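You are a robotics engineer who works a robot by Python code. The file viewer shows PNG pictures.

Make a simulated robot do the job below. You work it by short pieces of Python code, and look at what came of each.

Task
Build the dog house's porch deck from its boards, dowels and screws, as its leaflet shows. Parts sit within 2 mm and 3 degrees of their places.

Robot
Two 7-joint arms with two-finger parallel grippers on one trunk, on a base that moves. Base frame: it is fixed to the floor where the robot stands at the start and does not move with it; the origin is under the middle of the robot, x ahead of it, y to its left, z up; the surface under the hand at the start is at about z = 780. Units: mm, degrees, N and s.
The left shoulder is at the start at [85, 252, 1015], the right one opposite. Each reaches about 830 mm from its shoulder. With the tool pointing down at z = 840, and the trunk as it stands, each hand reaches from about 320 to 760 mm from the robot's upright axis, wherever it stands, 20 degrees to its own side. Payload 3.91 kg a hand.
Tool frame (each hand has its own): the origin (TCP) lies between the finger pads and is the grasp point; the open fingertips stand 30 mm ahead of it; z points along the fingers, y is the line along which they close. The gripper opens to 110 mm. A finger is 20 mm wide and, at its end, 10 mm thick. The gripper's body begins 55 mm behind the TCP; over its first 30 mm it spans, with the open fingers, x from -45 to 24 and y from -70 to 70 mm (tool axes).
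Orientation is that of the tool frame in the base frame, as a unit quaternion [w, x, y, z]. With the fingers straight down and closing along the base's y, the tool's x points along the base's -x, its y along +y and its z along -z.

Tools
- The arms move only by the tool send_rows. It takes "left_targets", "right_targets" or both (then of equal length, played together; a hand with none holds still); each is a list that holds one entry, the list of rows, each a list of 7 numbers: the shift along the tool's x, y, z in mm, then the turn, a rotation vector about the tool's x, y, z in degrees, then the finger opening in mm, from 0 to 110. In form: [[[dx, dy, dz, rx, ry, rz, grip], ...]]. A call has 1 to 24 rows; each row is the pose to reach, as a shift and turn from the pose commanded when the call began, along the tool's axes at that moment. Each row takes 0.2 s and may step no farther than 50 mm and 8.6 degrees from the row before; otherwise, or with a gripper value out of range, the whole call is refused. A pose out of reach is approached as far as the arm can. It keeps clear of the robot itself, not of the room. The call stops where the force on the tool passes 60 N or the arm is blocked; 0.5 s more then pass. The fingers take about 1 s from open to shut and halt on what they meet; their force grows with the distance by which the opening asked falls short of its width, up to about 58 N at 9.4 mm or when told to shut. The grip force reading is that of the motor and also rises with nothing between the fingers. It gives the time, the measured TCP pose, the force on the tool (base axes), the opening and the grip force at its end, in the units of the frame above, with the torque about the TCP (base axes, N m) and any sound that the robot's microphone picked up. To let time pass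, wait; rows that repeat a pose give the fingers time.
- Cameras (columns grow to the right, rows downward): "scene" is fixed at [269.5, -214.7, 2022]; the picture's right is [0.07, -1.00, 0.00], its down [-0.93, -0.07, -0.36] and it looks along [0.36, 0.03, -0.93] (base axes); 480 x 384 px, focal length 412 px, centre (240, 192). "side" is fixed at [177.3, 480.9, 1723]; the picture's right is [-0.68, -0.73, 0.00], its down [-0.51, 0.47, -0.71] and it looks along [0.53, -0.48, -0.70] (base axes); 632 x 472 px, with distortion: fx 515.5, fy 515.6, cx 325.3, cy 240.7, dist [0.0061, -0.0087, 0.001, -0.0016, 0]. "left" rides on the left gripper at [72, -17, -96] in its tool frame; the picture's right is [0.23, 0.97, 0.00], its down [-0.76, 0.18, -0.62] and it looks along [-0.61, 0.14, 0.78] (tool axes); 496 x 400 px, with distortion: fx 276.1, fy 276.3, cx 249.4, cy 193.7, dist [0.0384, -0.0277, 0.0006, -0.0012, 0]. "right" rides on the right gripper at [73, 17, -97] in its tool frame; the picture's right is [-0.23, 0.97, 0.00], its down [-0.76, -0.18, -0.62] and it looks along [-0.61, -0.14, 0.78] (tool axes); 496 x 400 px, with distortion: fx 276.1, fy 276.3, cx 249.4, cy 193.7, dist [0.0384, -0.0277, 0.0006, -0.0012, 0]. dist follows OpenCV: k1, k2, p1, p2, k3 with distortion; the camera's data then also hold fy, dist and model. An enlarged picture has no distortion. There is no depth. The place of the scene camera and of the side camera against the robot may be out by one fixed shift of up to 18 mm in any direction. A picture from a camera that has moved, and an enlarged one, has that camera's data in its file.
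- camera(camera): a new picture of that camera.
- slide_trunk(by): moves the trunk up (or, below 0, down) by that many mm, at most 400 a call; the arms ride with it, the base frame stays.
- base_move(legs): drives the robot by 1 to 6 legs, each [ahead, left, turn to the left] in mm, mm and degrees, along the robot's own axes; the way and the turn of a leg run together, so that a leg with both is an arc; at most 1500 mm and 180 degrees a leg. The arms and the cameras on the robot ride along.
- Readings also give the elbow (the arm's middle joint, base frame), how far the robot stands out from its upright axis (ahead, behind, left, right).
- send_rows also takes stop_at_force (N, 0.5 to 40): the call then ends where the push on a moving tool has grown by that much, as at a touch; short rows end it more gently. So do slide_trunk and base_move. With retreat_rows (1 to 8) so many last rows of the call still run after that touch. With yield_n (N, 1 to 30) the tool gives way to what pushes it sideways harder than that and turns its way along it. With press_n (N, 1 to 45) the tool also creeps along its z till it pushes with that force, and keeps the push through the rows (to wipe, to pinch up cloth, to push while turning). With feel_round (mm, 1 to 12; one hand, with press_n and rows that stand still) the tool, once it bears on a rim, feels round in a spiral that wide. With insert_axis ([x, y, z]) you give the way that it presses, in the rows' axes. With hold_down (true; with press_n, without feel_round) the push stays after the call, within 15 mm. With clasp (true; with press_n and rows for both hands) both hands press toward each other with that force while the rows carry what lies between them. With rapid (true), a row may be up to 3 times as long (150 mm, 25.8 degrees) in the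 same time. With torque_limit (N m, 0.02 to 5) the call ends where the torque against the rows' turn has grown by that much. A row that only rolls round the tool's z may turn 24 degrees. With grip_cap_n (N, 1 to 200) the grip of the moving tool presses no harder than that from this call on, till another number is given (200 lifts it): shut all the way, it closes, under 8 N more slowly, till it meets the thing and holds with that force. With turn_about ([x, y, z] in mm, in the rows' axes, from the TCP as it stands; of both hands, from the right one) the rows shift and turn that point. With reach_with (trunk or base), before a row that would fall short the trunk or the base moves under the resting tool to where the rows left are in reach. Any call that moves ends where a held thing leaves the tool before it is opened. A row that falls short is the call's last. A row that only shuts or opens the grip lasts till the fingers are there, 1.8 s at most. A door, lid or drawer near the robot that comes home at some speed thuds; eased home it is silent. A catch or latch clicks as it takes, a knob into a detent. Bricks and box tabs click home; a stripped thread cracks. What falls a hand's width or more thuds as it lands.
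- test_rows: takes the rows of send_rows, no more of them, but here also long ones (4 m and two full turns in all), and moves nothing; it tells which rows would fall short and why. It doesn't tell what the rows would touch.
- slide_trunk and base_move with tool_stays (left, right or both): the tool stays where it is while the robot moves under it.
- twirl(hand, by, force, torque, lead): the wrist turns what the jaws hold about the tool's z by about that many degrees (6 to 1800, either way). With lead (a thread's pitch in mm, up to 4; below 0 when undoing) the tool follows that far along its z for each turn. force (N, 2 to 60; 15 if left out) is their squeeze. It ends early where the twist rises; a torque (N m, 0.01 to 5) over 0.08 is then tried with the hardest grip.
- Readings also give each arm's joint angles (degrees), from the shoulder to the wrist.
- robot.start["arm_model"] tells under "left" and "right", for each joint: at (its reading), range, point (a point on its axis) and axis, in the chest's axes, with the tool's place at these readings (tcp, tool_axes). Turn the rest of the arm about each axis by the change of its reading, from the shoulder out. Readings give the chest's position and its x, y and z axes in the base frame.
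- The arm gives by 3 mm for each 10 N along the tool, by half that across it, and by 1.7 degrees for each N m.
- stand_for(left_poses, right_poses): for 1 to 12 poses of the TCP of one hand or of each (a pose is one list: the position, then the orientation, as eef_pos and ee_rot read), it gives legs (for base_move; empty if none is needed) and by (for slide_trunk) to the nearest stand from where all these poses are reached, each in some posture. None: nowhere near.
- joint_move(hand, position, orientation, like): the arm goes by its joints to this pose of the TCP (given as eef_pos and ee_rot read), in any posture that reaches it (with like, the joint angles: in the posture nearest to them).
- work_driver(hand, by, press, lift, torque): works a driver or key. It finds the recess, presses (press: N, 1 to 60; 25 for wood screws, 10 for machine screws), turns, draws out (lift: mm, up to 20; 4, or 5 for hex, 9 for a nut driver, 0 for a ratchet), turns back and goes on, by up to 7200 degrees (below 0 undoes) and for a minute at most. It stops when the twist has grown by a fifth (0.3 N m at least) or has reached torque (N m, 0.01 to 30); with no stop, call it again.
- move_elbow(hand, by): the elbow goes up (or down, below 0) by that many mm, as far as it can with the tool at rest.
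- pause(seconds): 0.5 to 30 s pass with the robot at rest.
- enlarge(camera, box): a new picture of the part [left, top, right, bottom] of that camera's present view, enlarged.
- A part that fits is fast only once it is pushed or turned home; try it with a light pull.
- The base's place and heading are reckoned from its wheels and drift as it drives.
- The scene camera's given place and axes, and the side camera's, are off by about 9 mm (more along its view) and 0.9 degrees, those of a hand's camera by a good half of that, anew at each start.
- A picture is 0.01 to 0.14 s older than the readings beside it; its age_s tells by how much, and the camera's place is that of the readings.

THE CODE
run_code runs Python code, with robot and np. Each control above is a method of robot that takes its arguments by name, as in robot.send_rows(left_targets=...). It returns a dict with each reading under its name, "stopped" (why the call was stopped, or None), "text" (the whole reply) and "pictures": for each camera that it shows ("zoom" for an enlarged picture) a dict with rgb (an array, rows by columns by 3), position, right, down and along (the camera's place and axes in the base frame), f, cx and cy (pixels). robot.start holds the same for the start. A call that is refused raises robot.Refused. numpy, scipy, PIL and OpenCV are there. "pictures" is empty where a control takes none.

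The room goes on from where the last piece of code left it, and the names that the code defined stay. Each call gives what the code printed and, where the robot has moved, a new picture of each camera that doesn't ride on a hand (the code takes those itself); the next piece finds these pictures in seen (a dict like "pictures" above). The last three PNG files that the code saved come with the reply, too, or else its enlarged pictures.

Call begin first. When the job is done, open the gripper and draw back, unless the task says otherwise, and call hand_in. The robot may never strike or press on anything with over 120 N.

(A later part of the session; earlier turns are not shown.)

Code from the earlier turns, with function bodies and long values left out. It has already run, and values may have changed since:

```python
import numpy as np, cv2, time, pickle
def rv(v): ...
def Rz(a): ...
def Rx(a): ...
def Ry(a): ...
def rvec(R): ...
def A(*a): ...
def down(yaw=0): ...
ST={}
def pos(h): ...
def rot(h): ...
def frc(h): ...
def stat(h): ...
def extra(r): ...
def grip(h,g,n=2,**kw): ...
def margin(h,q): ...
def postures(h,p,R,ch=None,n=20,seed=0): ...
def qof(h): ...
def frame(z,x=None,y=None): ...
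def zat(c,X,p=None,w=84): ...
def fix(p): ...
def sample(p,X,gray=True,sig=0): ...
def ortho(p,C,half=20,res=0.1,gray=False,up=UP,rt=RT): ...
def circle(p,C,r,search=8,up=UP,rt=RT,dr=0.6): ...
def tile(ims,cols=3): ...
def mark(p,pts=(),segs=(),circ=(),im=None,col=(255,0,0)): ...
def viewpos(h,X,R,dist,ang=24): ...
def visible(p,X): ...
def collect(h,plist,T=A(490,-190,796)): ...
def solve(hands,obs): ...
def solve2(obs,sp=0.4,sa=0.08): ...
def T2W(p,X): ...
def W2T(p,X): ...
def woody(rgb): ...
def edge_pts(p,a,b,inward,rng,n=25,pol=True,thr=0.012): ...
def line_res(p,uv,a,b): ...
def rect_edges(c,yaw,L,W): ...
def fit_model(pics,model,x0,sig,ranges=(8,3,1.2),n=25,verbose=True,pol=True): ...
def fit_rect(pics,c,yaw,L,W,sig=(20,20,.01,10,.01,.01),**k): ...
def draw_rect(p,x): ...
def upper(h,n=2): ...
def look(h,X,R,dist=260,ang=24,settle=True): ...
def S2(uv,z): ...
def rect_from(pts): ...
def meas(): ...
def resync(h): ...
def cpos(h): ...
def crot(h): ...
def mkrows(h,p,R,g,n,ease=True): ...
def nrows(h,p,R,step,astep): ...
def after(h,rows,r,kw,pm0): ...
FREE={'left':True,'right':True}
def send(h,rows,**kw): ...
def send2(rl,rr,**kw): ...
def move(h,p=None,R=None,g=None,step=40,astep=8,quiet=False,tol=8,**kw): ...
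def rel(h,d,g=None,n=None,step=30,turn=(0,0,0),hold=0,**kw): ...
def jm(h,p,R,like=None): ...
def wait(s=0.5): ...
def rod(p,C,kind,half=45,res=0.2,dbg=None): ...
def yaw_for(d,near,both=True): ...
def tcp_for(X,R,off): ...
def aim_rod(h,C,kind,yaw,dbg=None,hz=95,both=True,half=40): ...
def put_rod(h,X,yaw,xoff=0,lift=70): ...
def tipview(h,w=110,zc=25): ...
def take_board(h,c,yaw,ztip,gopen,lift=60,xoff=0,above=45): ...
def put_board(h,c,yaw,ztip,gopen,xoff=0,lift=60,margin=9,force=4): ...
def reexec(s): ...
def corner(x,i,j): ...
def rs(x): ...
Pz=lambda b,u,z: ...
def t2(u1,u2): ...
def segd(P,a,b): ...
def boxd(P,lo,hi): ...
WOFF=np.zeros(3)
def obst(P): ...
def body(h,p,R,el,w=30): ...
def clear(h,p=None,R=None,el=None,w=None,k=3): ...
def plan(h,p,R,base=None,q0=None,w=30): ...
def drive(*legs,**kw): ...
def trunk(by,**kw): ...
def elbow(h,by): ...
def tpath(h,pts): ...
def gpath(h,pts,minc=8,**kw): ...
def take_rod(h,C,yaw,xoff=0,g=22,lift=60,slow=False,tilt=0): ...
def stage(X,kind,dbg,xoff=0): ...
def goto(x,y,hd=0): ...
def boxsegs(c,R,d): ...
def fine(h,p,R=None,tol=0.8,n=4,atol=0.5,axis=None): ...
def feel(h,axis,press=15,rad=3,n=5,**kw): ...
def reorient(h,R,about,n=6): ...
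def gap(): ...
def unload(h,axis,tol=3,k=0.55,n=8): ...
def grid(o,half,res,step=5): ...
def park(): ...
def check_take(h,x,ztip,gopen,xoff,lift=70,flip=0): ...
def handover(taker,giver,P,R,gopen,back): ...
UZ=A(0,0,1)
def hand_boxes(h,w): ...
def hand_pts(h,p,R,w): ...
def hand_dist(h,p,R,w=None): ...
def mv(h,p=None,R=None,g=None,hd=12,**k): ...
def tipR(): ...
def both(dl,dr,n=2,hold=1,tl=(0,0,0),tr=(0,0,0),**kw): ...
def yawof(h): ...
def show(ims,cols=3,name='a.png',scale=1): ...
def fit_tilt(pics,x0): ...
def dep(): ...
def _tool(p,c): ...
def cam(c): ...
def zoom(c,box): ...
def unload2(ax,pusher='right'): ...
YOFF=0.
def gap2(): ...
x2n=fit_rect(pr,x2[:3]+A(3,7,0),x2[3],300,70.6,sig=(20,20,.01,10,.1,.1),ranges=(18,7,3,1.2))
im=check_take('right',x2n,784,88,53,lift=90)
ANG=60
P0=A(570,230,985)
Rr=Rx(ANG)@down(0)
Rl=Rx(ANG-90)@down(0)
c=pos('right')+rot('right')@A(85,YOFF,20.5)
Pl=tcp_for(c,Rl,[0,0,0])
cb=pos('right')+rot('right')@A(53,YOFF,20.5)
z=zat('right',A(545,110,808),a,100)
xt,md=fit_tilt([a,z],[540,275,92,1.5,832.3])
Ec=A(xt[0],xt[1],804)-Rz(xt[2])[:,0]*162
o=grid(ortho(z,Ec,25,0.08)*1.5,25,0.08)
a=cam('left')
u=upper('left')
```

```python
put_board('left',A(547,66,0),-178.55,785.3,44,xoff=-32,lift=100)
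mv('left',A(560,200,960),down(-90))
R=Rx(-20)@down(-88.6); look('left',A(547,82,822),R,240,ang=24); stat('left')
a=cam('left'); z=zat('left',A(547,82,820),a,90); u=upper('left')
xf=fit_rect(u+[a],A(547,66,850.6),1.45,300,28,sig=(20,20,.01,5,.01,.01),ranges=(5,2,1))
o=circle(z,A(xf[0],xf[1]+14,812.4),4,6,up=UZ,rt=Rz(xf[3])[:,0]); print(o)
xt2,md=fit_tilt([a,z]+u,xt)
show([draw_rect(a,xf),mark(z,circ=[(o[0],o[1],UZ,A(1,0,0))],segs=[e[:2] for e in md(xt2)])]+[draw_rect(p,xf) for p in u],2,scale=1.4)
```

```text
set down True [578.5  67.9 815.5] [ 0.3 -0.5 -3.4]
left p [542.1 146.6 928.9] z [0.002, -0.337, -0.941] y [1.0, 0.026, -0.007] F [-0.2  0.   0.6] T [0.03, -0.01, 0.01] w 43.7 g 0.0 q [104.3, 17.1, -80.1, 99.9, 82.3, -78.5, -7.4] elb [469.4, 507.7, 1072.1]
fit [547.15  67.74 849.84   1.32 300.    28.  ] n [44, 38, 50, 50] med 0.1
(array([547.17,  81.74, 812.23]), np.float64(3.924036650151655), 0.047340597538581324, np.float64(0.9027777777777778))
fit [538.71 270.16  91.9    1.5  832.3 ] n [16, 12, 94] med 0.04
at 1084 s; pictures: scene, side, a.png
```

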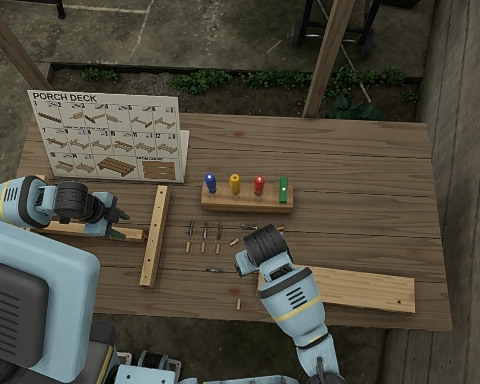

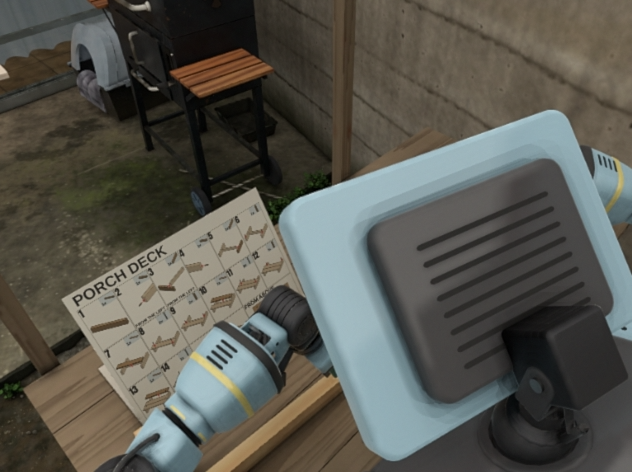

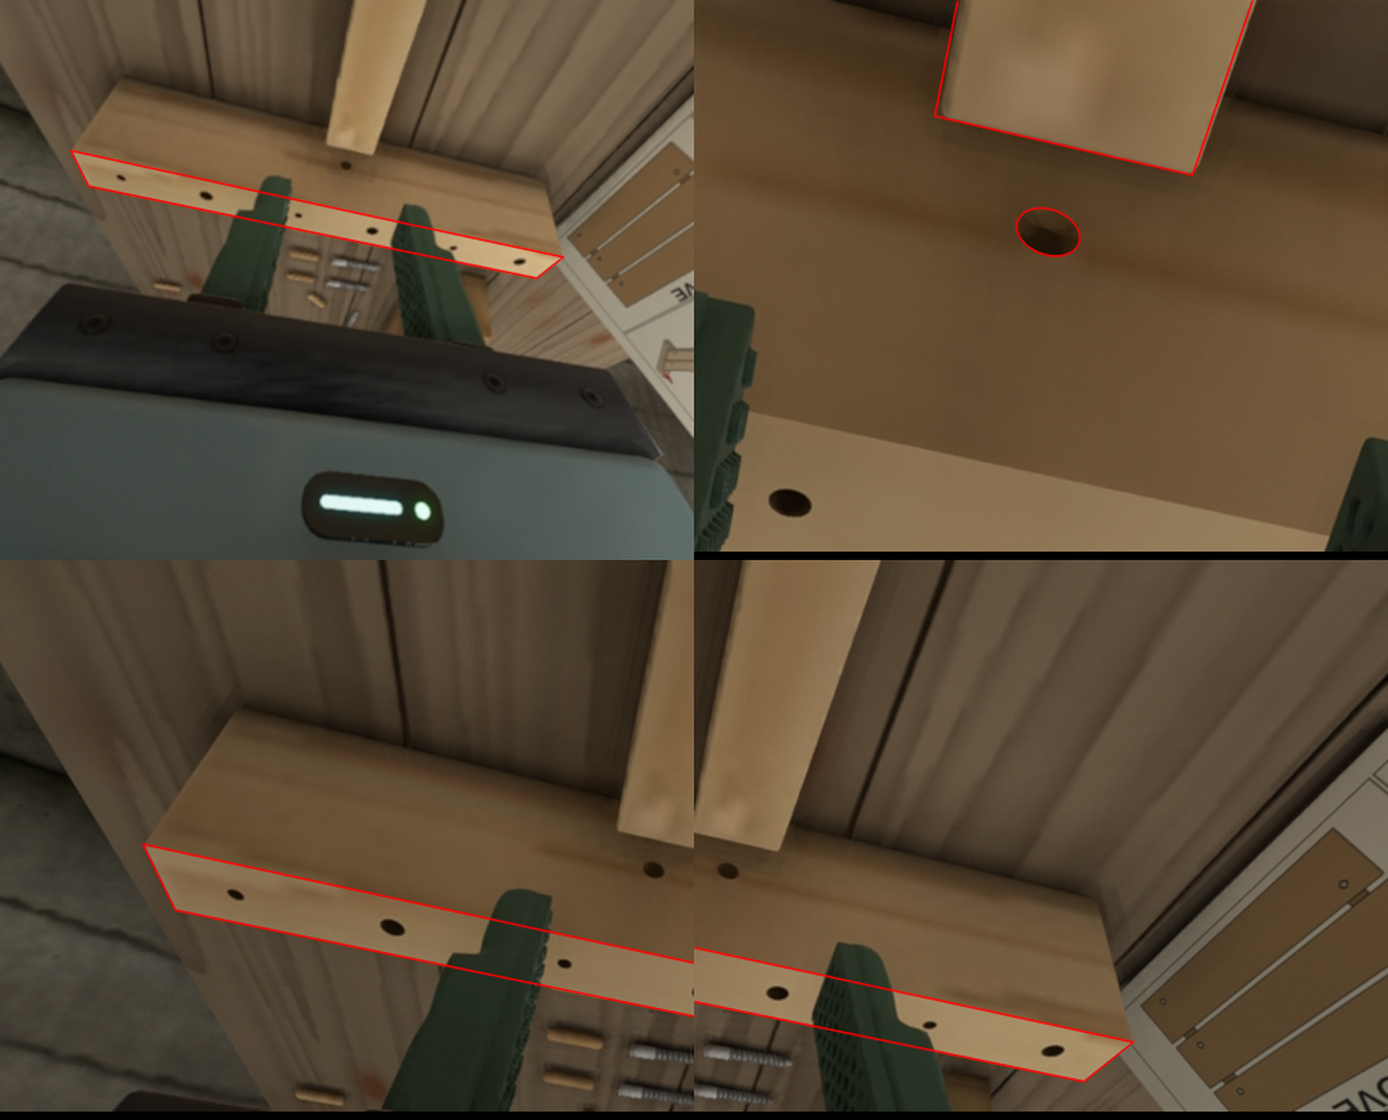

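```python
mv('left',A(540,235,915),down(-88.3),g=50); wait()
a=cam('left'); u=upper('left',1)
xt3,md=fit_tilt([a]+u,xt2)
Rl_=Rz(xt3[2]-90)@Rx(1.5)@down(-90); bx=Rz(xt3[2])[:,0]; cb=A(xt3[0],xt3[1],808.3)
Pg=tcp_for(cb-bx*25-A(0,0,0.65),Rl_,[0,0,10]); mv('left',Pg+A(0,0,55),Rl_); fine('left',Pg+A(0,0,55),Rl_); r=move('left',Pg,Rl_,step=5,stop_at_force=5); assert not r['bad']
fine('left',Pg,Rl_,tol=0.6,n=6); grip('left',0,3); FREE['left']=False; wait(); stat('left')
def tool(h):
    """mean of the two independent pose readings"""
    p=cam(h); R=rv(0.35*rvec(rot(h)@p['tR'].T))@p['tR']; return (p['tp']+pos(h))/2,R
pL0,RL0=tool('left'); DT=RL0.T@(cb-bx*176.4-A(0,0,4.6)-pL0); print('dowel tip in tool',DT)
mv('right',A(515,0,960),down(1.3),g=50)
Rr_=down(1.32); Pr=tcp_for(A(547.2,67.7,815.3),Rr_,[-32,0,0]); mv('right',Pr+A(0,0,80),Rr_); fine('right',Pr+A(0,0,80),Rr_); print(hand_dist('right',Pr+A(0,26,0),Rr_))
r=move('right',Pr,Rr_,step=5,stop_at_force=5); assert not r['bad']
fine('right',Pr,Rr_,tol=0.6,n=6); grip('right',0,3); FREE['right']=False; wait(); stat('right')
pR0,RR0=tool('right'); HR=RR0.T@(A(547.2,81.7,812.4)-pR0); print('hole in tool',HR)
for i in range(4):
    rel('left',A(0,0,1.25),turn=(-0.375,0,0),n=2,hold=1); p,R=tool('left'); print(p+R@DT,frc('left'),ST['left_wrist_torque'])
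```

```text
fit [540.24 272.88  91.6    1.5  832.3 ] n [30, 30, 50] med 0.18
left p [542.1 249.8 818.1] z [-0.0, 0.028, -1.0] y [1.0, 0.028, 0.0] F [-1.  -0.5  0.5] T [-0.04, 0.02, -0.01] w 27.3 g 58.2 q [101.3, 21.9, -93.3, 99.2, 73.9, -85.0, -9.5] elb [454.0, 533.7, 1051.1]
dowel tip in tool [-153.24    0.24   10.05]
37.98541491850813
right p [514.5  65.3 814.7] z [0.004, -0.002, -1.0] y [-0.024, 1.0, -0.002] F [-0.1 -0.9 -0.7] T [0.04, -0.04, -0.04] w 27.8 g 58.1 q [91.4, 33.4, -83.1, 110.8, 67.4, -90.6, 74.4] elb [410.1, -223.4, 1013.5]
hole in tool [-33.04  14.13   2.57]
[545.04  95.7  804.35] [0.9 1.6 0.1] [0.2, -0.02, -0.13]
[546.11  94.29 806.49] [-1.1  1.  -2.6] [0.02, -0.01, 0.02]
[546.4   94.16 808.69] [ 0.6  0.5 -2. ] [-0.01, -0.01, 0.0]
[545.96  94.   811.11] [ 0.2 -0.4 -0.3] [0.17, 0.01, -0.02]
at 1114 s; pictures: scene, side, 1400_zoom.png
```

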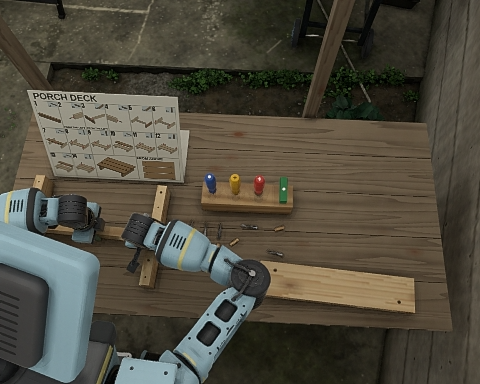

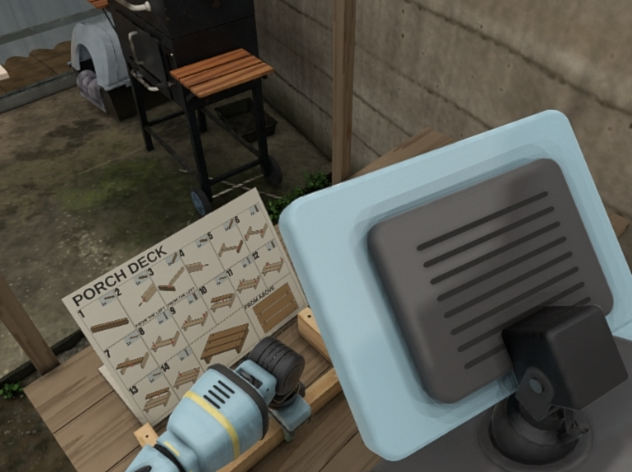

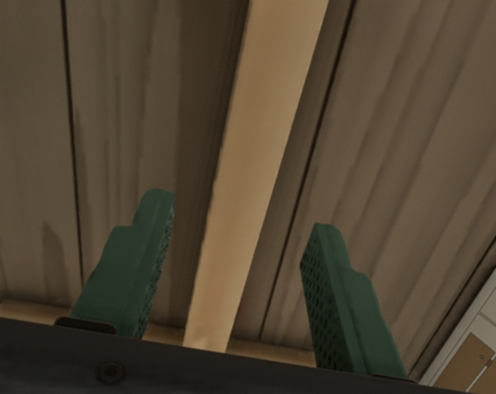

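```python
rel('left',A(0,0,0.7),turn=(-0.2,0,0),n=2,hold=1)
def rel_lr():
    p,R=tool('left'); q,Q=tool('right'); return (q+Q@HR)-(p+R@DT)
print(rel_lr())
ax=Rz(91.5)[:,0]
e=rel_lr(); rel('right',A(-e[0]-0.15,0,0)+ax*6,turn=(0,0,0.15),n=4,hold=1); e=rel_lr(); print(e,frc('right'))
a=cam('right'); z=zat('right',A(532,110,795),a,130); p,R=tool('left')
cbn=p+R@(DT+A(176.4,0,0))
im=mark(z,segs=boxsegs(cbn,R,(324,28,48)))
for i in range(10):
    r=rel('right',ax*1.6,n=2,hold=1); print(rel_lr(),frc('right'),frc('left'),ST['left_wrist_torque'])
    if frc('left')[1]>5: break
show([im,a],scale=1.5)
```

```text
[  0.84 -12.7   -0.17]
[-0.11 -7.35  0.23] [-0.5 -0.9  1. ]
[-0.21 -5.32  0.2 ] [ 0.4 -0.9 -0.3] [-0.3 -1.7 -0.6] [0.17, 0.0, -0.02]
[ 0.84 -2.9   0.7 ] [-1.4 -0.6  2.2] [ 0.1 -1.1 -1.3] [0.13, 0.02, -0.02]
[ 0.63 -2.58  0.26] [ 0.2 -2.  -0.4] [-1.2  1.  -3. ] [0.03, -0.04, 0.09]
[ 1.15 -2.14  1.04] [-0.4 -4.2  0.2] [ 0.6  3.7 -1.7] [0.02, -0.01, -0.05]
[ 0.43 -2.7   0.96] [-1.9 -6.   1.4] [-0.3  4.6 -1.3] [0.06, 0.01, -0.08]
[ 1.29 -3.02  0.89] [  1.6 -10.4   4.5] [-1.4  5.8 -0.3] [-0.05, 0.05, -0.11]
at 1121 s; pictures: scene, side, a.png
```

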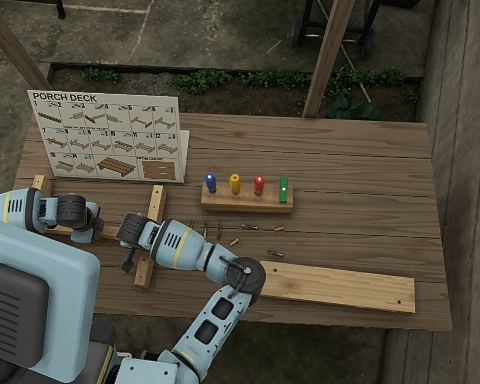

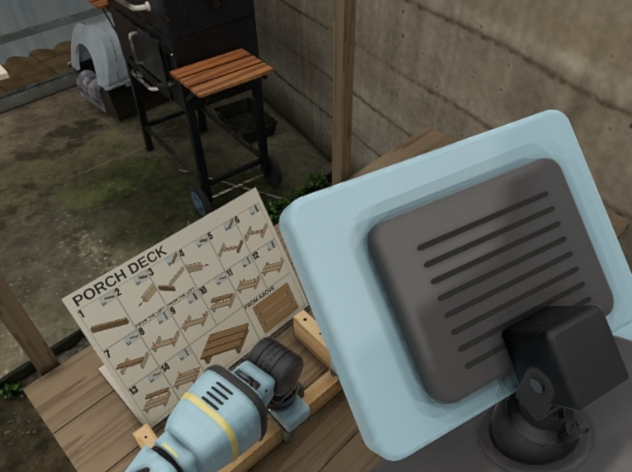

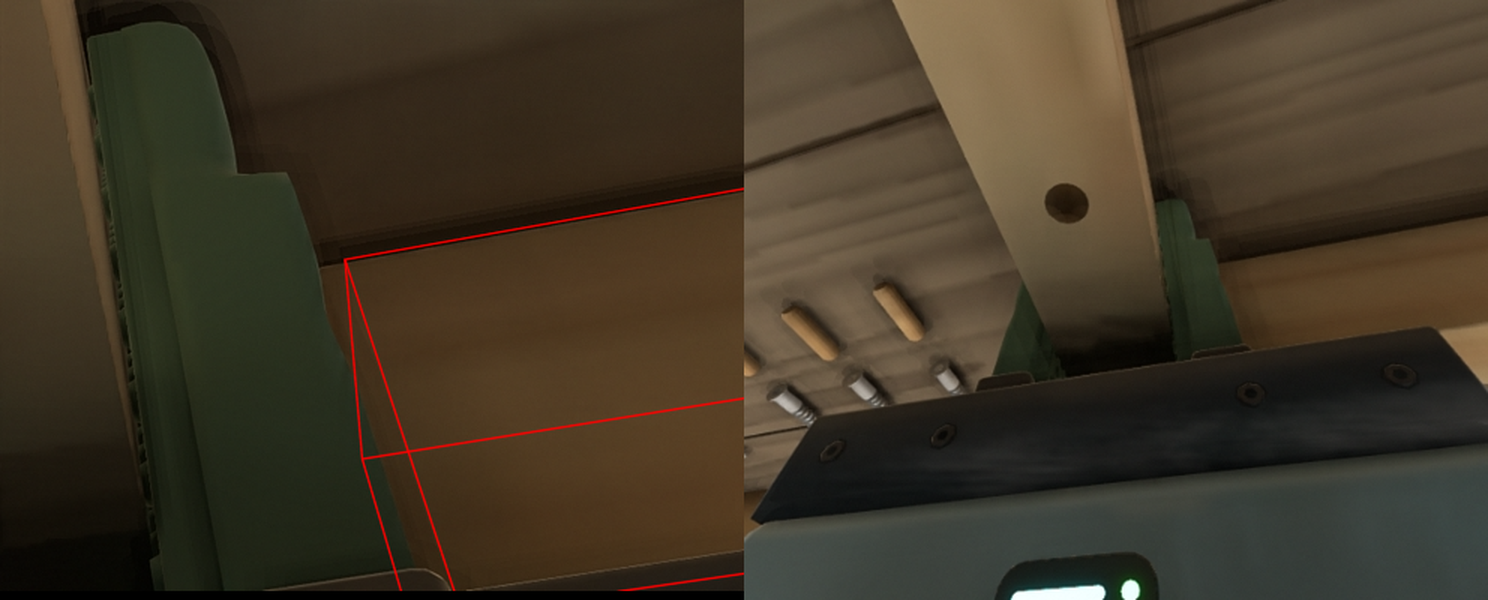

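```python
rel('right',-ax*7,n=3,hold=1); print(rel_lr(),frc('right'),frc('left'))
def align(off=(0,0),n=4):
    for i in range(n):
        e=rel_lr()*A(1,0,1)+A(off[0],0,off[1])
        if np.linalg.norm(e)<0.5: break
        rel('right',A(-0.6*e[0],0,0),n=1,hold=1); rel('left',A(0,0,0.6*e[2]*0.57),turn=(-0.6*e[2]*0.17,0,0),n=1,hold=1)
    print('aligned',rel_lr())
align((0,0.3))
for i in range(8):
    r=rel('right',ax*1.3,n=2,hold=1); print(rel_lr(),frc('right'),frc('left'),ST['left_wrist_torque'])
    if frc('left')[1]>3: break
```

```text
[-0.33 -2.65  0.2 ] [0.7 1.  2. ] [ 0.5  0.9 -0.3]
aligned [ 0.33 -3.73 -0.14]
[ 0.02 -3.57 -0.1 ] [-1.3 -1.9  2.7] [ 0.8  0.2 -2. ] [0.06, 0.04, -0.03]
[ 1.19 -2.38  0.27] [-0.6 -2.8  3.7] [-0.4  0.  -2. ] [0.02, 0.06, -0.01]
[ 0.11 -1.15 -0.27] [-0.9 -2.5  2.4] [ 0.7  0.8 -2.1] [0.03, 0.01, 0.05]
[0.33 0.02 0.51] [-1.7 -4.7  3.8] [ 2.   1.8 -2.3] [0.0, 0.05, 0.04]
[-0.32  1.11  0.15] [-2.4 -3.6  0.9] [ 2.7  2.4 -2.3] [0.07, 0.05, 0.23]
[-0.34  1.26  0.16] [-1.1 -3.8  2. ] [ 3.   3.2 -3. ] [0.03, 0.01, 0.16]
at 1127 s; pictures: scene, side
```

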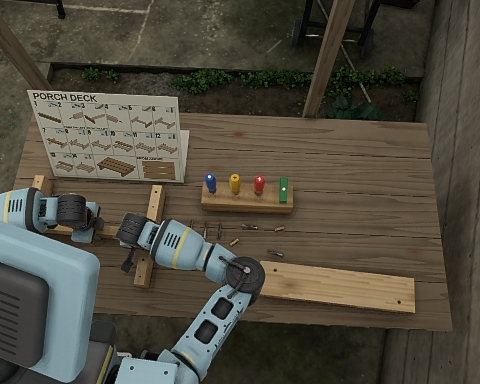

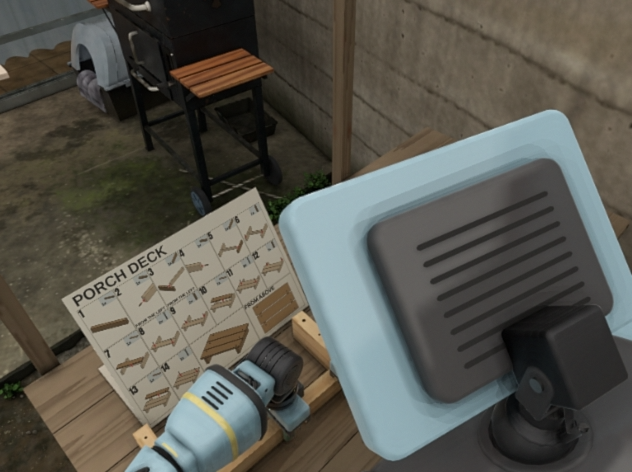

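```python
for i in range(20):
    t=np.clip(1.5-yawof('right'),-0.5,0.5)*0.6; f=frc('left'); lx=np.clip(0.12*f[0]*(abs(f[0])>2),-.5,.5)
    r=both(-ax*1.6+A(lx,0,0),ax*1.6,tr=(0,0,t)); print(rel_lr(),round(yawof('left'),2),round(yawof('right'),2),frc('right'),ST['right_wrist_torque'],frc('left'),ST['left_wrist_torque'],ST['right_width'],extra(r)[130:])
    if abs(frc('left')[1])>37: break
for i in range(10):
    f=(frc('left')@ax-frc('right')@ax)/2
    if abs(f)<3: break
    d=np.clip(f*0.3,-4,4); both(ax*d,-ax*d,tr=(0,0,np.clip(ST['right_wrist_torque'][2]*0.6,-.4,.4)))
print(rel_lr(),frc('left'),frc('right'),ST['left_wrist_torque'],ST['right_wrist_torque'])
```

```text
[-0.47  2.04 -0.71] -88.06 1.14 [-0.8 -7.2  1.4] [0.09, -0.14, -0.06] [-0.6  5.2 -2. ] [-0.06, -0.03, 0.12] 27.8 
[-1.56  3.22 -0.03] -88.22 1.14 [-0.7 -9.6  2.3] [0.15, -0.04, -0.04] [-0.6  8.8 -1.4] [-0.09, -0.01, 0.05] 27.8 
[-1.97  5.66 -0.5 ] -88.38 1.49 [  0.8 -13.5   0.9] [0.28, 0.02, -0.14] [-1.7 13.2 -0.6] [-0.19, -0.02, -0.03] 27.8 
[-2.05  6.69  0.82] -88.38 1.37 [  0.7 -15.8   0.3] [0.33, -0.08, -0.21] [-2.  16.2 -0.3] [-0.11, -0.05, -0.07] 27.8 
[-0.04  7.25  0.87] -88.38 1.26 [  0.9 -20.6   3.6] [0.42, 0.56, -0.09] [ 1.4 20.   0.3] [-0.28, -0.05, -0.26] 27.8 
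[-0.03  7.7   0.83] -88.38 1.37 [ -1.  -20.4   5.4] [0.45, 0.04, -0.15] [ 0.6 22.1  1.6] [-0.31, 0.03, -0.2] 27.8 
[-2.35  8.53  0.27] -88.38 1.37 [ -1.5 -25.9   5.9] [0.43, 0.07, -0.22] [ 0.9 23.   0.1] [-0.31, 0.02, -0.25] 27.8 
[-0.06  9.02  0.38] -88.38 1.37 [ -1.1 -28.8   2.7] [0.53, -0.03, -0.22] [-1.1 27.1  3.4] [-0.28, 0.01, -0.24] 27.8 
[-0.76 10.03  1.95] -88.38 1.26 [ -1.  -30.2   3.1] [0.57, 0.0, -0.22] [-0.6 28.9 -1. ] [-0.31, 0.0, -0.28] 27.8 
[-1.74 10.46  0.93] -88.38 1.26 [ -1.9 -33.3   5.2] [0.75, 0.02, -0.25] [-0.4 32.6  1.8] [-0.22, 0.02, -0.26] 27.8 
[-0.78 10.65  1.89] -88.38 1.26 [ -1.7 -36.2   5.2] [0.7, 0.02, -0.41] [-0.7 35.3  2.3] [-0.17, 0.02, -0.29] 27.8 
[-1.17 11.12  3.01] -88.22 1.26 [ -1.9 -40.9   5.8] [0.83, -0.04, -0.38] [-0.7 40.1  0.6] [0.0, -0.03, -0.32] 27.8 
[-1.37 11.69  1.45] [ 0.7 -0.1 -1.9] [ 0.3 -1.4  0.5] [0.74, 0.02, -0.08] [0.04, 0.13, -0.18]
at 1138 s; pictures: scene, side
```

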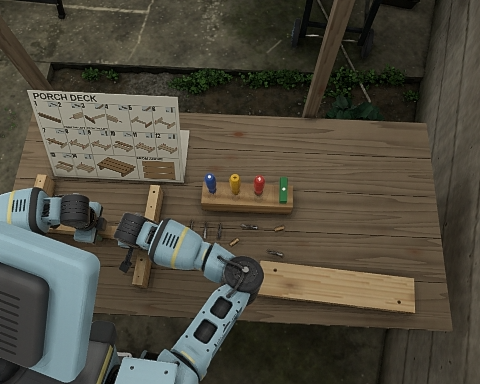

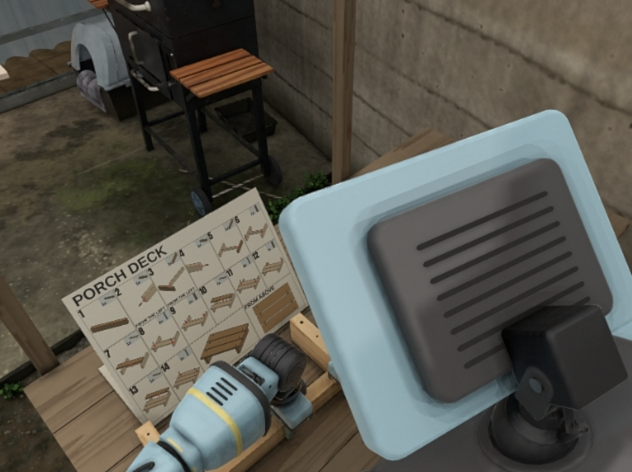

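```python
grip('left',50,2); grip('right',50,2); FREE['left']=FREE['right']=True
rel('left',A(0,0,130),step=20); rel('right',A(0,0,130),step=20)
mv('left',A(480,560,1020),down(-30),g=110)
ZR=850.6
HX=[-126,-78,-24,24,78,126]
def frame_model(x):
    R_=Rz(x[2]); c=A(x[0],x[1],ZR)
    return rect_edges(c+R_@A(x[4],x[3]/2,0),x[2]+x[5],300,28)+rect_edges(c+R_@A(-x[4],-x[3]/2,0),x[2]-x[5],300,28)
look('right',A(535,262,850),down(0)@Ry(8),400); stat('right')
a=cam('right'); u=upper('right')
xfr=fit_model([a]+u,frame_model,[541,268,1.5,352,0,0],(20,20,5,5,5,2),ranges=(10,4,1.5))
show([mark(p,segs=[e[:2] for e in frame_model(xfr)]) for p in [a]+u],scale=1.25)
```

```text
right p [ 480.7  279.7 1127. ] z [-0.138, -0.004, -0.99] y [-0.004, 1.0, -0.004] F [ 0.5 -0.6  0.2] T [0.01, -0.03, 0.02] w 49.9 g 0.1 q [134.7, -3.4, -80.2, 79.5, 114.6, -102.1, 87.4] elb [456.7, -15.0, 1246.0]
fit [541.72 264.51   1.53 351.66  -0.13   0.01] n [44, 46, 50, 0, 34, 38, 0, 50] med 0.19
at 1149 s; pictures: scene, side, a.png
```

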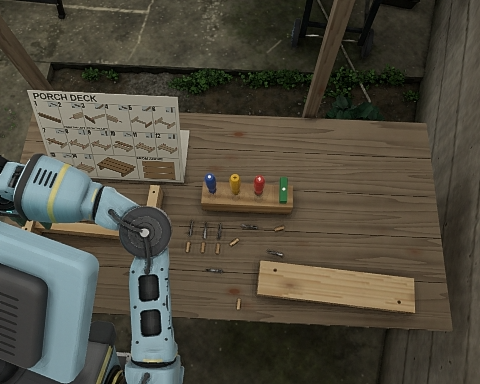

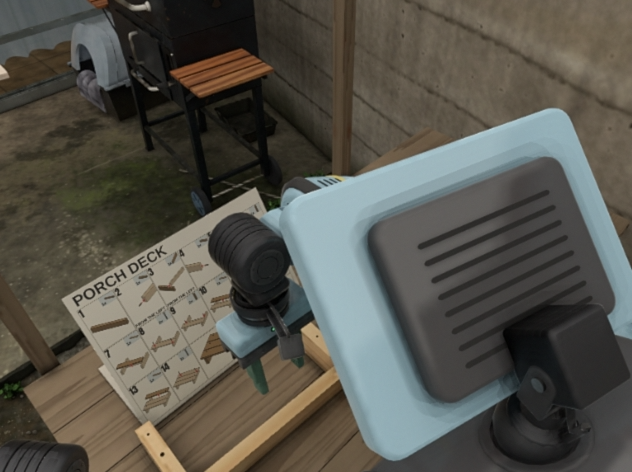

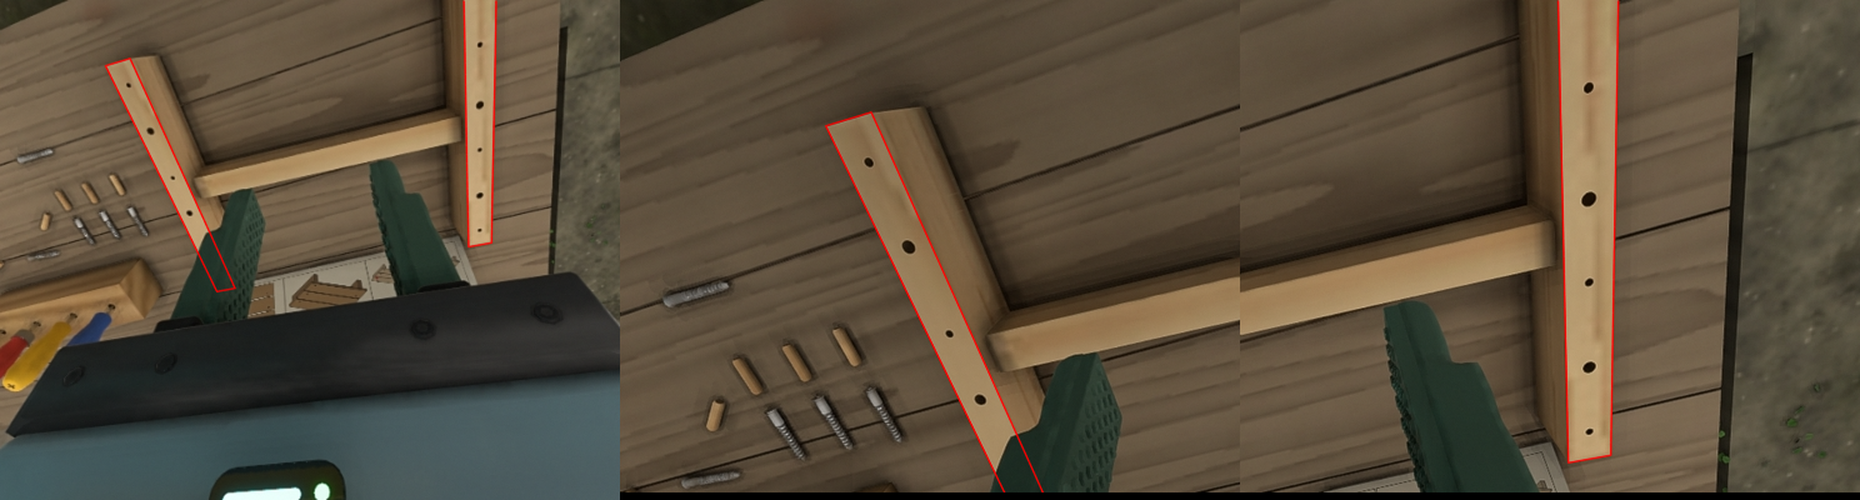

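```python
def F2W(x,p): return A(x[0],x[1],0)+Rz(x[2])@np.array(p,float)
def holes(x,h,a=None,which=None):
    a=a or cam(h); out={}
    for s in(1,-1):
        for i,hx in enumerate(HX):
            if which and (s,i) not in which: continue
            dow=(i%2==0) if s==1 else (i%2==1); X=F2W(x,(hx,s*176,ZR))
            if not visible(a,X): continue
            z=zat(h,X,a); C,r,rms,sh=circle(z,X,4 if dow else 2.5,5)
            if sh>0.7: out[s,i]=C; print(s,i,'dowel' if dow else 'pilot',Rz(-x[2])@(C-A(x[0],x[1],0)),round(r,2),round(sh,2))
    return out
hs=holes(xfr,'right',a)
ims=[]
for s in(1,-1):
    J=F2W(xfr,(0,s*162,820))
    if s==-1: look('right',J+A(0,4,0),down(0),230,ang=24); h='right'
    else: mv('right',A(480,0,1020),down(0)); look('left',J+A(0,-20,0),down(0),230,ang=24); h='left'
    z=zat(h,J,None,120); ims.append(mark(z,segs=boxsegs(F2W(xfr,(0,0,812.4)),Rz(xfr[2]),(28,324,48)))); ims.append(z['rgb'])
    if s==1: mv('left',A(480,560,1020),down(-30))
show(ims,2,scale=1.5)
```

```text
1 1 pilot [-79.31 176.08 850.6 ] 2.47 1.0
1 2 dowel [-23.44 176.11 850.6 ] 3.95 1.0
1 3 pilot [ 24.56 176.09 850.6 ] 2.45 1.0
1 4 dowel [ 80.5  176.13 850.6 ] 3.93 1.0
1 5 pilot [128.4  176.19 850.6 ] 2.44 1.0
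-1 0 pilot [-127.31 -175.64  850.6 ] 2.48 1.0
-1 1 dowel [ -79.36 -175.69  850.6 ] 3.95 1.0
-1 2 pilot [ -23.48 -175.67  850.6 ] 2.46 1.0
-1 3 dowel [  24.49 -175.59  850.6 ] 3.94 1.0
at 1157 s; pictures: scene, side, a.png
```

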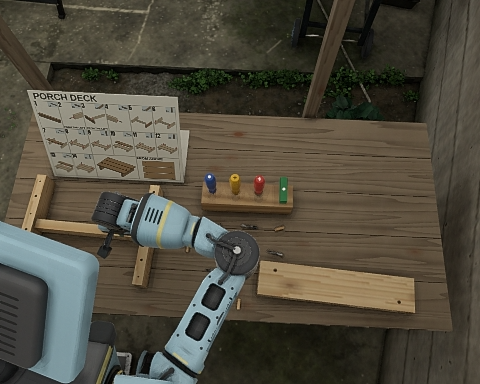

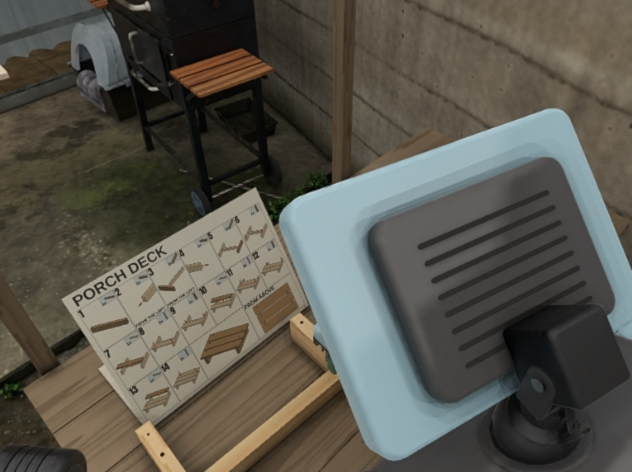

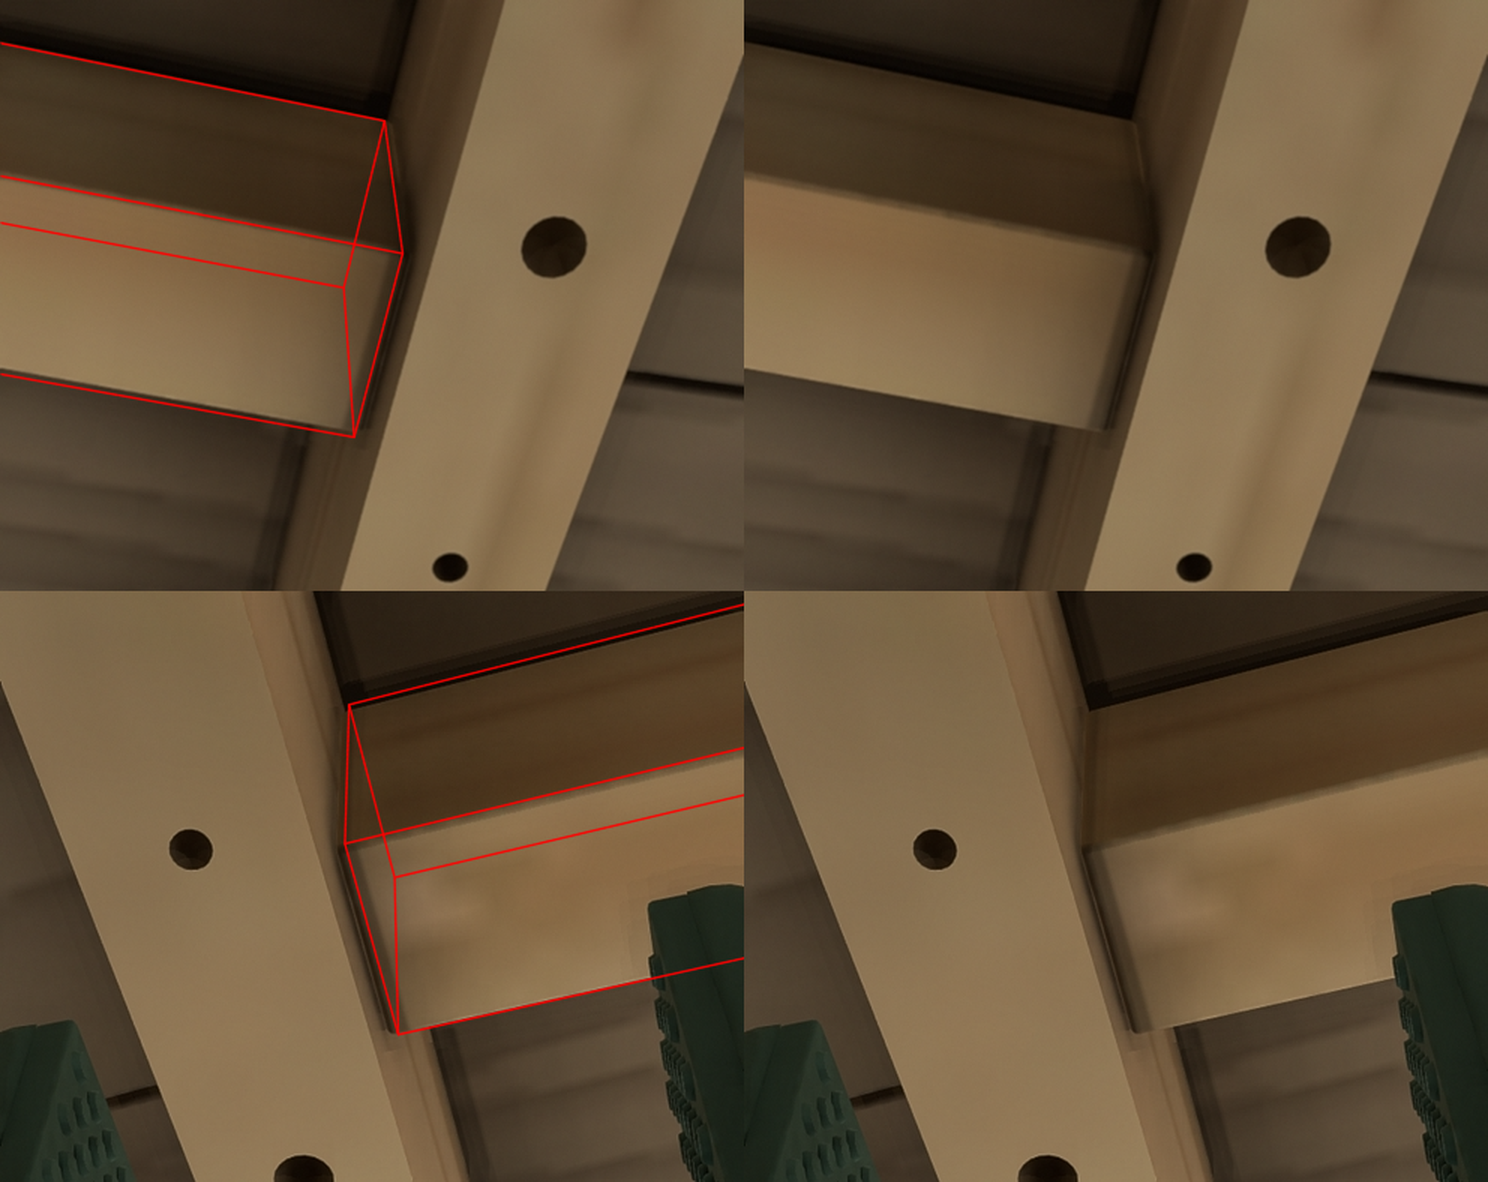

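```python
HX=[-128,-80,-24,24,80,128]
xfr[:2]+=Rz(xfr[2])[:2,0]*0.55
mv('right',A(520,-30,960),down(0)); stat('right')
for yw in(90,-90):
    for ang in(90,65):
        Rr=Rx(ang)@down(yw); Rl=Rx(ang-90)@down(-90); X=A(520,230,975)
        Pr=X-Rr@A(0,0,27); print(yw,ang,tpath('right',[(A(520,60,980),down(yw)),(Pr,Rr)]),plan('right',Pr,Rr)[:3])
for s,i in[(1,0),(-1,1),(1,2),(-1,3),(1,4),(-1,5),(1,5),(-1,0)]:
    X=F2W(xfr,(HX[i],s*176,900)); print(s,i,X,[tpath('left',[(A(520,330,1000),down(y)),(X+A(0,0,60),down(y)),(X,down(y))])[:70] for y in(-90,)])
```

```text
right p [518.1 -29.4 958.8] z [0.004, 0.002, -1.0] y [-0.002, 1.0, 0.002] F [ 0.7  0.  -0.2] T [-0.02, 0.01, -0.01] w 49.9 g 0.0 q [117.0, 50.9, -88.5, 119.3, 91.0, -91.2, 68.3] elb [378.3, -304.6, 1138.7]
90 90 ok (array([ 99.,  41., -97., 110.,  14.,  22.,  54.]), np.float64(0.0), array([ 400., -261., 1052.]))
90 65 ok (array([ 83.,  36., -62., 116.,  94., -46., -28.]), np.float64(0.0), array([ 390., -236.,  991.]))
-90 90 ok (array([ 57.,  29., -43., 110., 111., -43., 120.]), np.float64(0.0), array([ 318., -204.,  889.]))
-90 65 ok (array([106.,  40., -90., 116., 110., -27., 145.]), np.float64(0.0), array([ 413., -256., 1086.]))
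1 0 [409.63 437.05 900.  ] ['ok']
-1 1 [466.98  86.45 900.  ] ['ok']
1 2 [513.59 439.82 900.  ] ['ok']
-1 3 [570.95  89.22 900.  ] ['ok']
1 4 [617.55 442.59 900.  ] ['ok']
-1 5 [674.91  91.99 900.  ] ['left hand would fall short: row 2, 3 (row 2: the arm would meet the ro']
1 5 [665.54 443.87 900.  ] ['ok']
-1 0 [419.    85.18 900.  ] ['ok']
at 1158 s; pictures: scene, side
```

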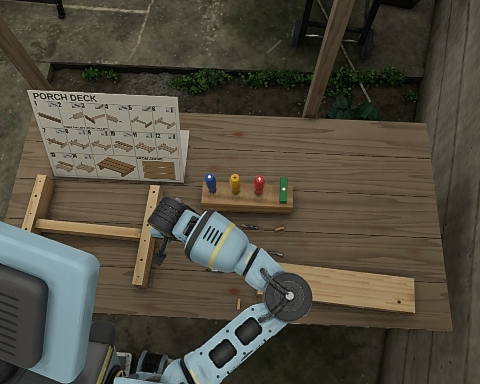

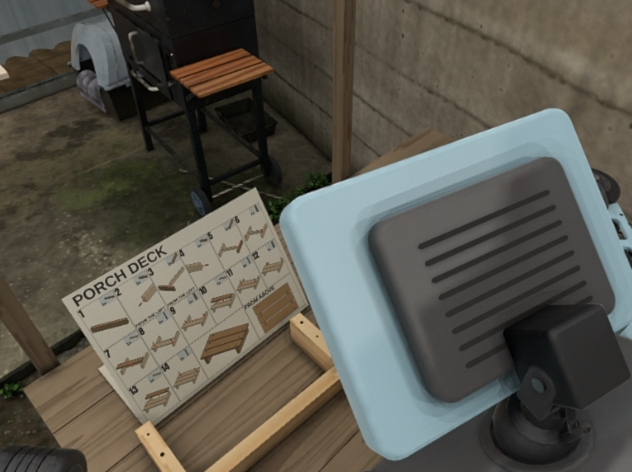

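```python
WOFF[:]=(2,15,0)
HANG=55; HX0=A(520,235,965)
def present(xend):
    """right hand shows the rod; xend: where its free end lies along the right tool's x"""
    Rr=Rx(HANG)@down(-90); Pr=HX0-Rr@A(xend,0,26.8)
    mv('right',A(520,20,975),down(-45)); mv('right',Pr+A(0,-60,10),Rx(25)@down(-88)); mv('right',Pr,Rr); wait()
    return Rr
def left_wait(): mv('left',A(500,430,1040),Rx(-20)@down(-90),g=24)
dbg=[]
C,d,yaw=aim_rod('right',A(540,-28,784),'d',0,dbg,hz=100); print(C,d,yaw)
take_rod('right',C,yaw,xoff=12,lift=130)
left_wait()
Rr=present(28); stat('right')
zr=tipview('right',130,22)
pr_,Rr_=tool('right'); end=pr_+Rr_@A(28,0,26.8); Rl=frame(-Rr_[:,0],x=Rr_[:,2])
Pl=end-Rl[:,2]*(30+12); print(hand_dist('left',end-Rl[:,2]*16,Rl))
mv('left',Pl-Rl[:,2]*30,Rl); mv('left',Pl,Rl,step=10); fine('left',Pl,Rl); stat('left')
zl=tipview('left',130,45); zr2=tipview('right',130,22)
seg=[(pr_+Rr_@A(-2,0,26.8),end)]
show(dbg+[mark(zr,segs=seg),mark(zl,segs=seg),mark(zr2,segs=seg)],2,scale=1.5)
```

```text
[535.15 -28.55 784.  ] [-1.   -0.03  0.  ] 1.8921451249909054
took right touch z 810.0 w 6.2 6.2 g 57.8 F [-0.3 -0.2  0.5]
right p [519.7 197.  956.8] z [0.002, 0.816, -0.579] y [1.0, 0.001, 0.005] F [ 0.  -0.6 -0.1] T [0.02, 0.0, 0.01] w 6.2 g 57.6 q [96.3, 37.8, -77.1, 115.4, 92.7, -44.3, 158.0] elb [412.2, -247.0, 1037.4]
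3.8462206896478257
left p [519.2 258.8 999.2] z [0.004, -0.581, -0.814] y [1.0, -0.0, 0.004] F [-0.2 -0.1  0.4] T [-0.02, -0.01, 0.02] w 23.7 g 0.1 q [105.7, 43.6, -72.1, 118.6, 97.4, -68.5, -17.5] elb [404.4, 648.7, 1086.6]
at 1181 s; pictures: scene, side, a.png
```

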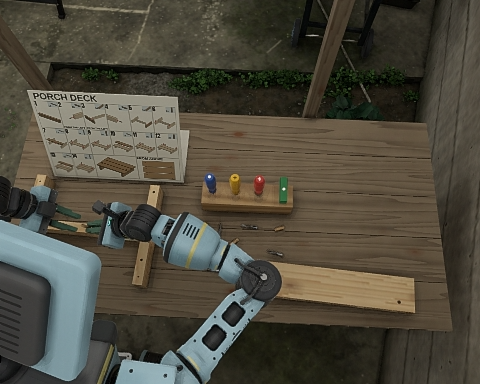

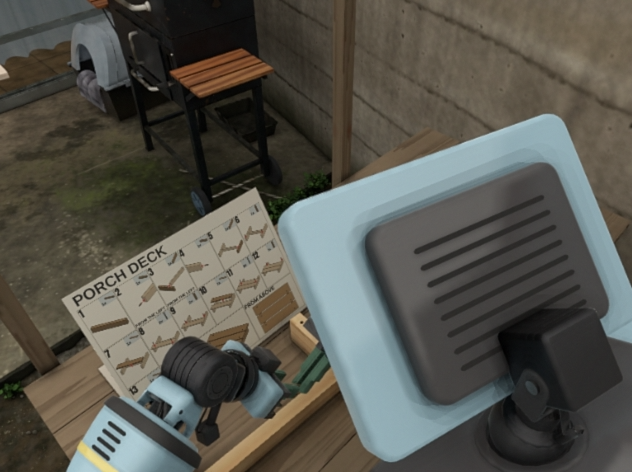

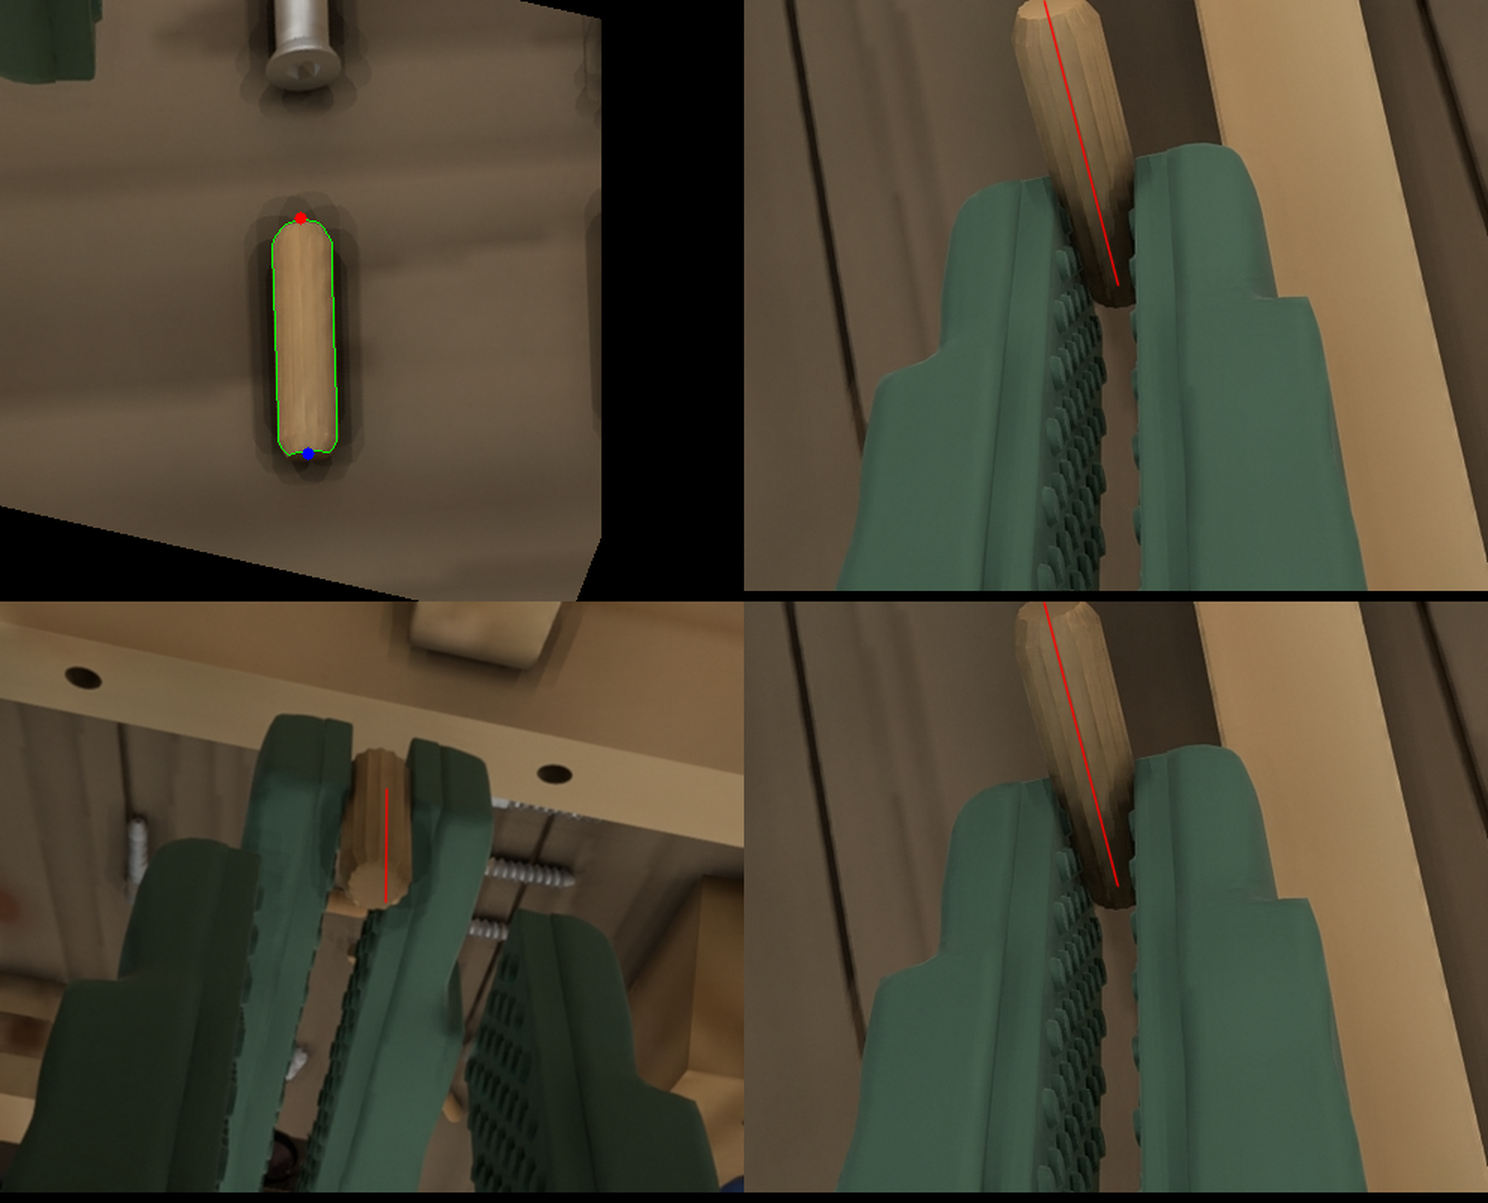

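```python
def takeover(Pf,Rl):
    r=move('left',Pf,Rl,step=4,stop_at_force=4); assert not r['bad'], extra(r)
    fine('left',Pf,Rl,tol=0.8,n=3); grip('left',0,3); print('left w',ST['left_width'],frc('left'),frc('right'))
    assert 4<ST['left_width']<10.5
    grip('right',26,2); rel('right',-crot('right')[:,0]*8,n=2); rel('right',-crot('right')[:,2]*50,step=15)
    mv('right',A(500,40,1000),Rx(25)@down(-70))
Pf=end-Rl[:,2]*16.2+A(-0.8,0,0)
takeover(Pf,Rl)
zl=tipview('left',100,35)
show([mark(zl,segs=[(T2W(zl,(0,0,17)),T2W(zl,(0,0,47)))],circ=[(T2W(zl,(0,0,45)),4,zl['tR'][:,0],zl['tR'][:,1])])],scale=2); stat('left')
```

```text
left w 6.0 [ 1.8 -0.1 -0.6] [-2.1 -1.3  0.2]
left p [517.5 244.7 976.9] z [0.001, -0.581, -0.814] y [1.0, -0.001, 0.002] F [0.2 0.  0.8] T [-0.01, 0.03, -0.02] w 6.0 g 58.4 q [104.0, 41.9, -74.9, 118.2, 93.9, -65.8, -16.7] elb [408.9, 639.9, 1085.2]
at 1190 s; pictures: scene, side, a.png
```

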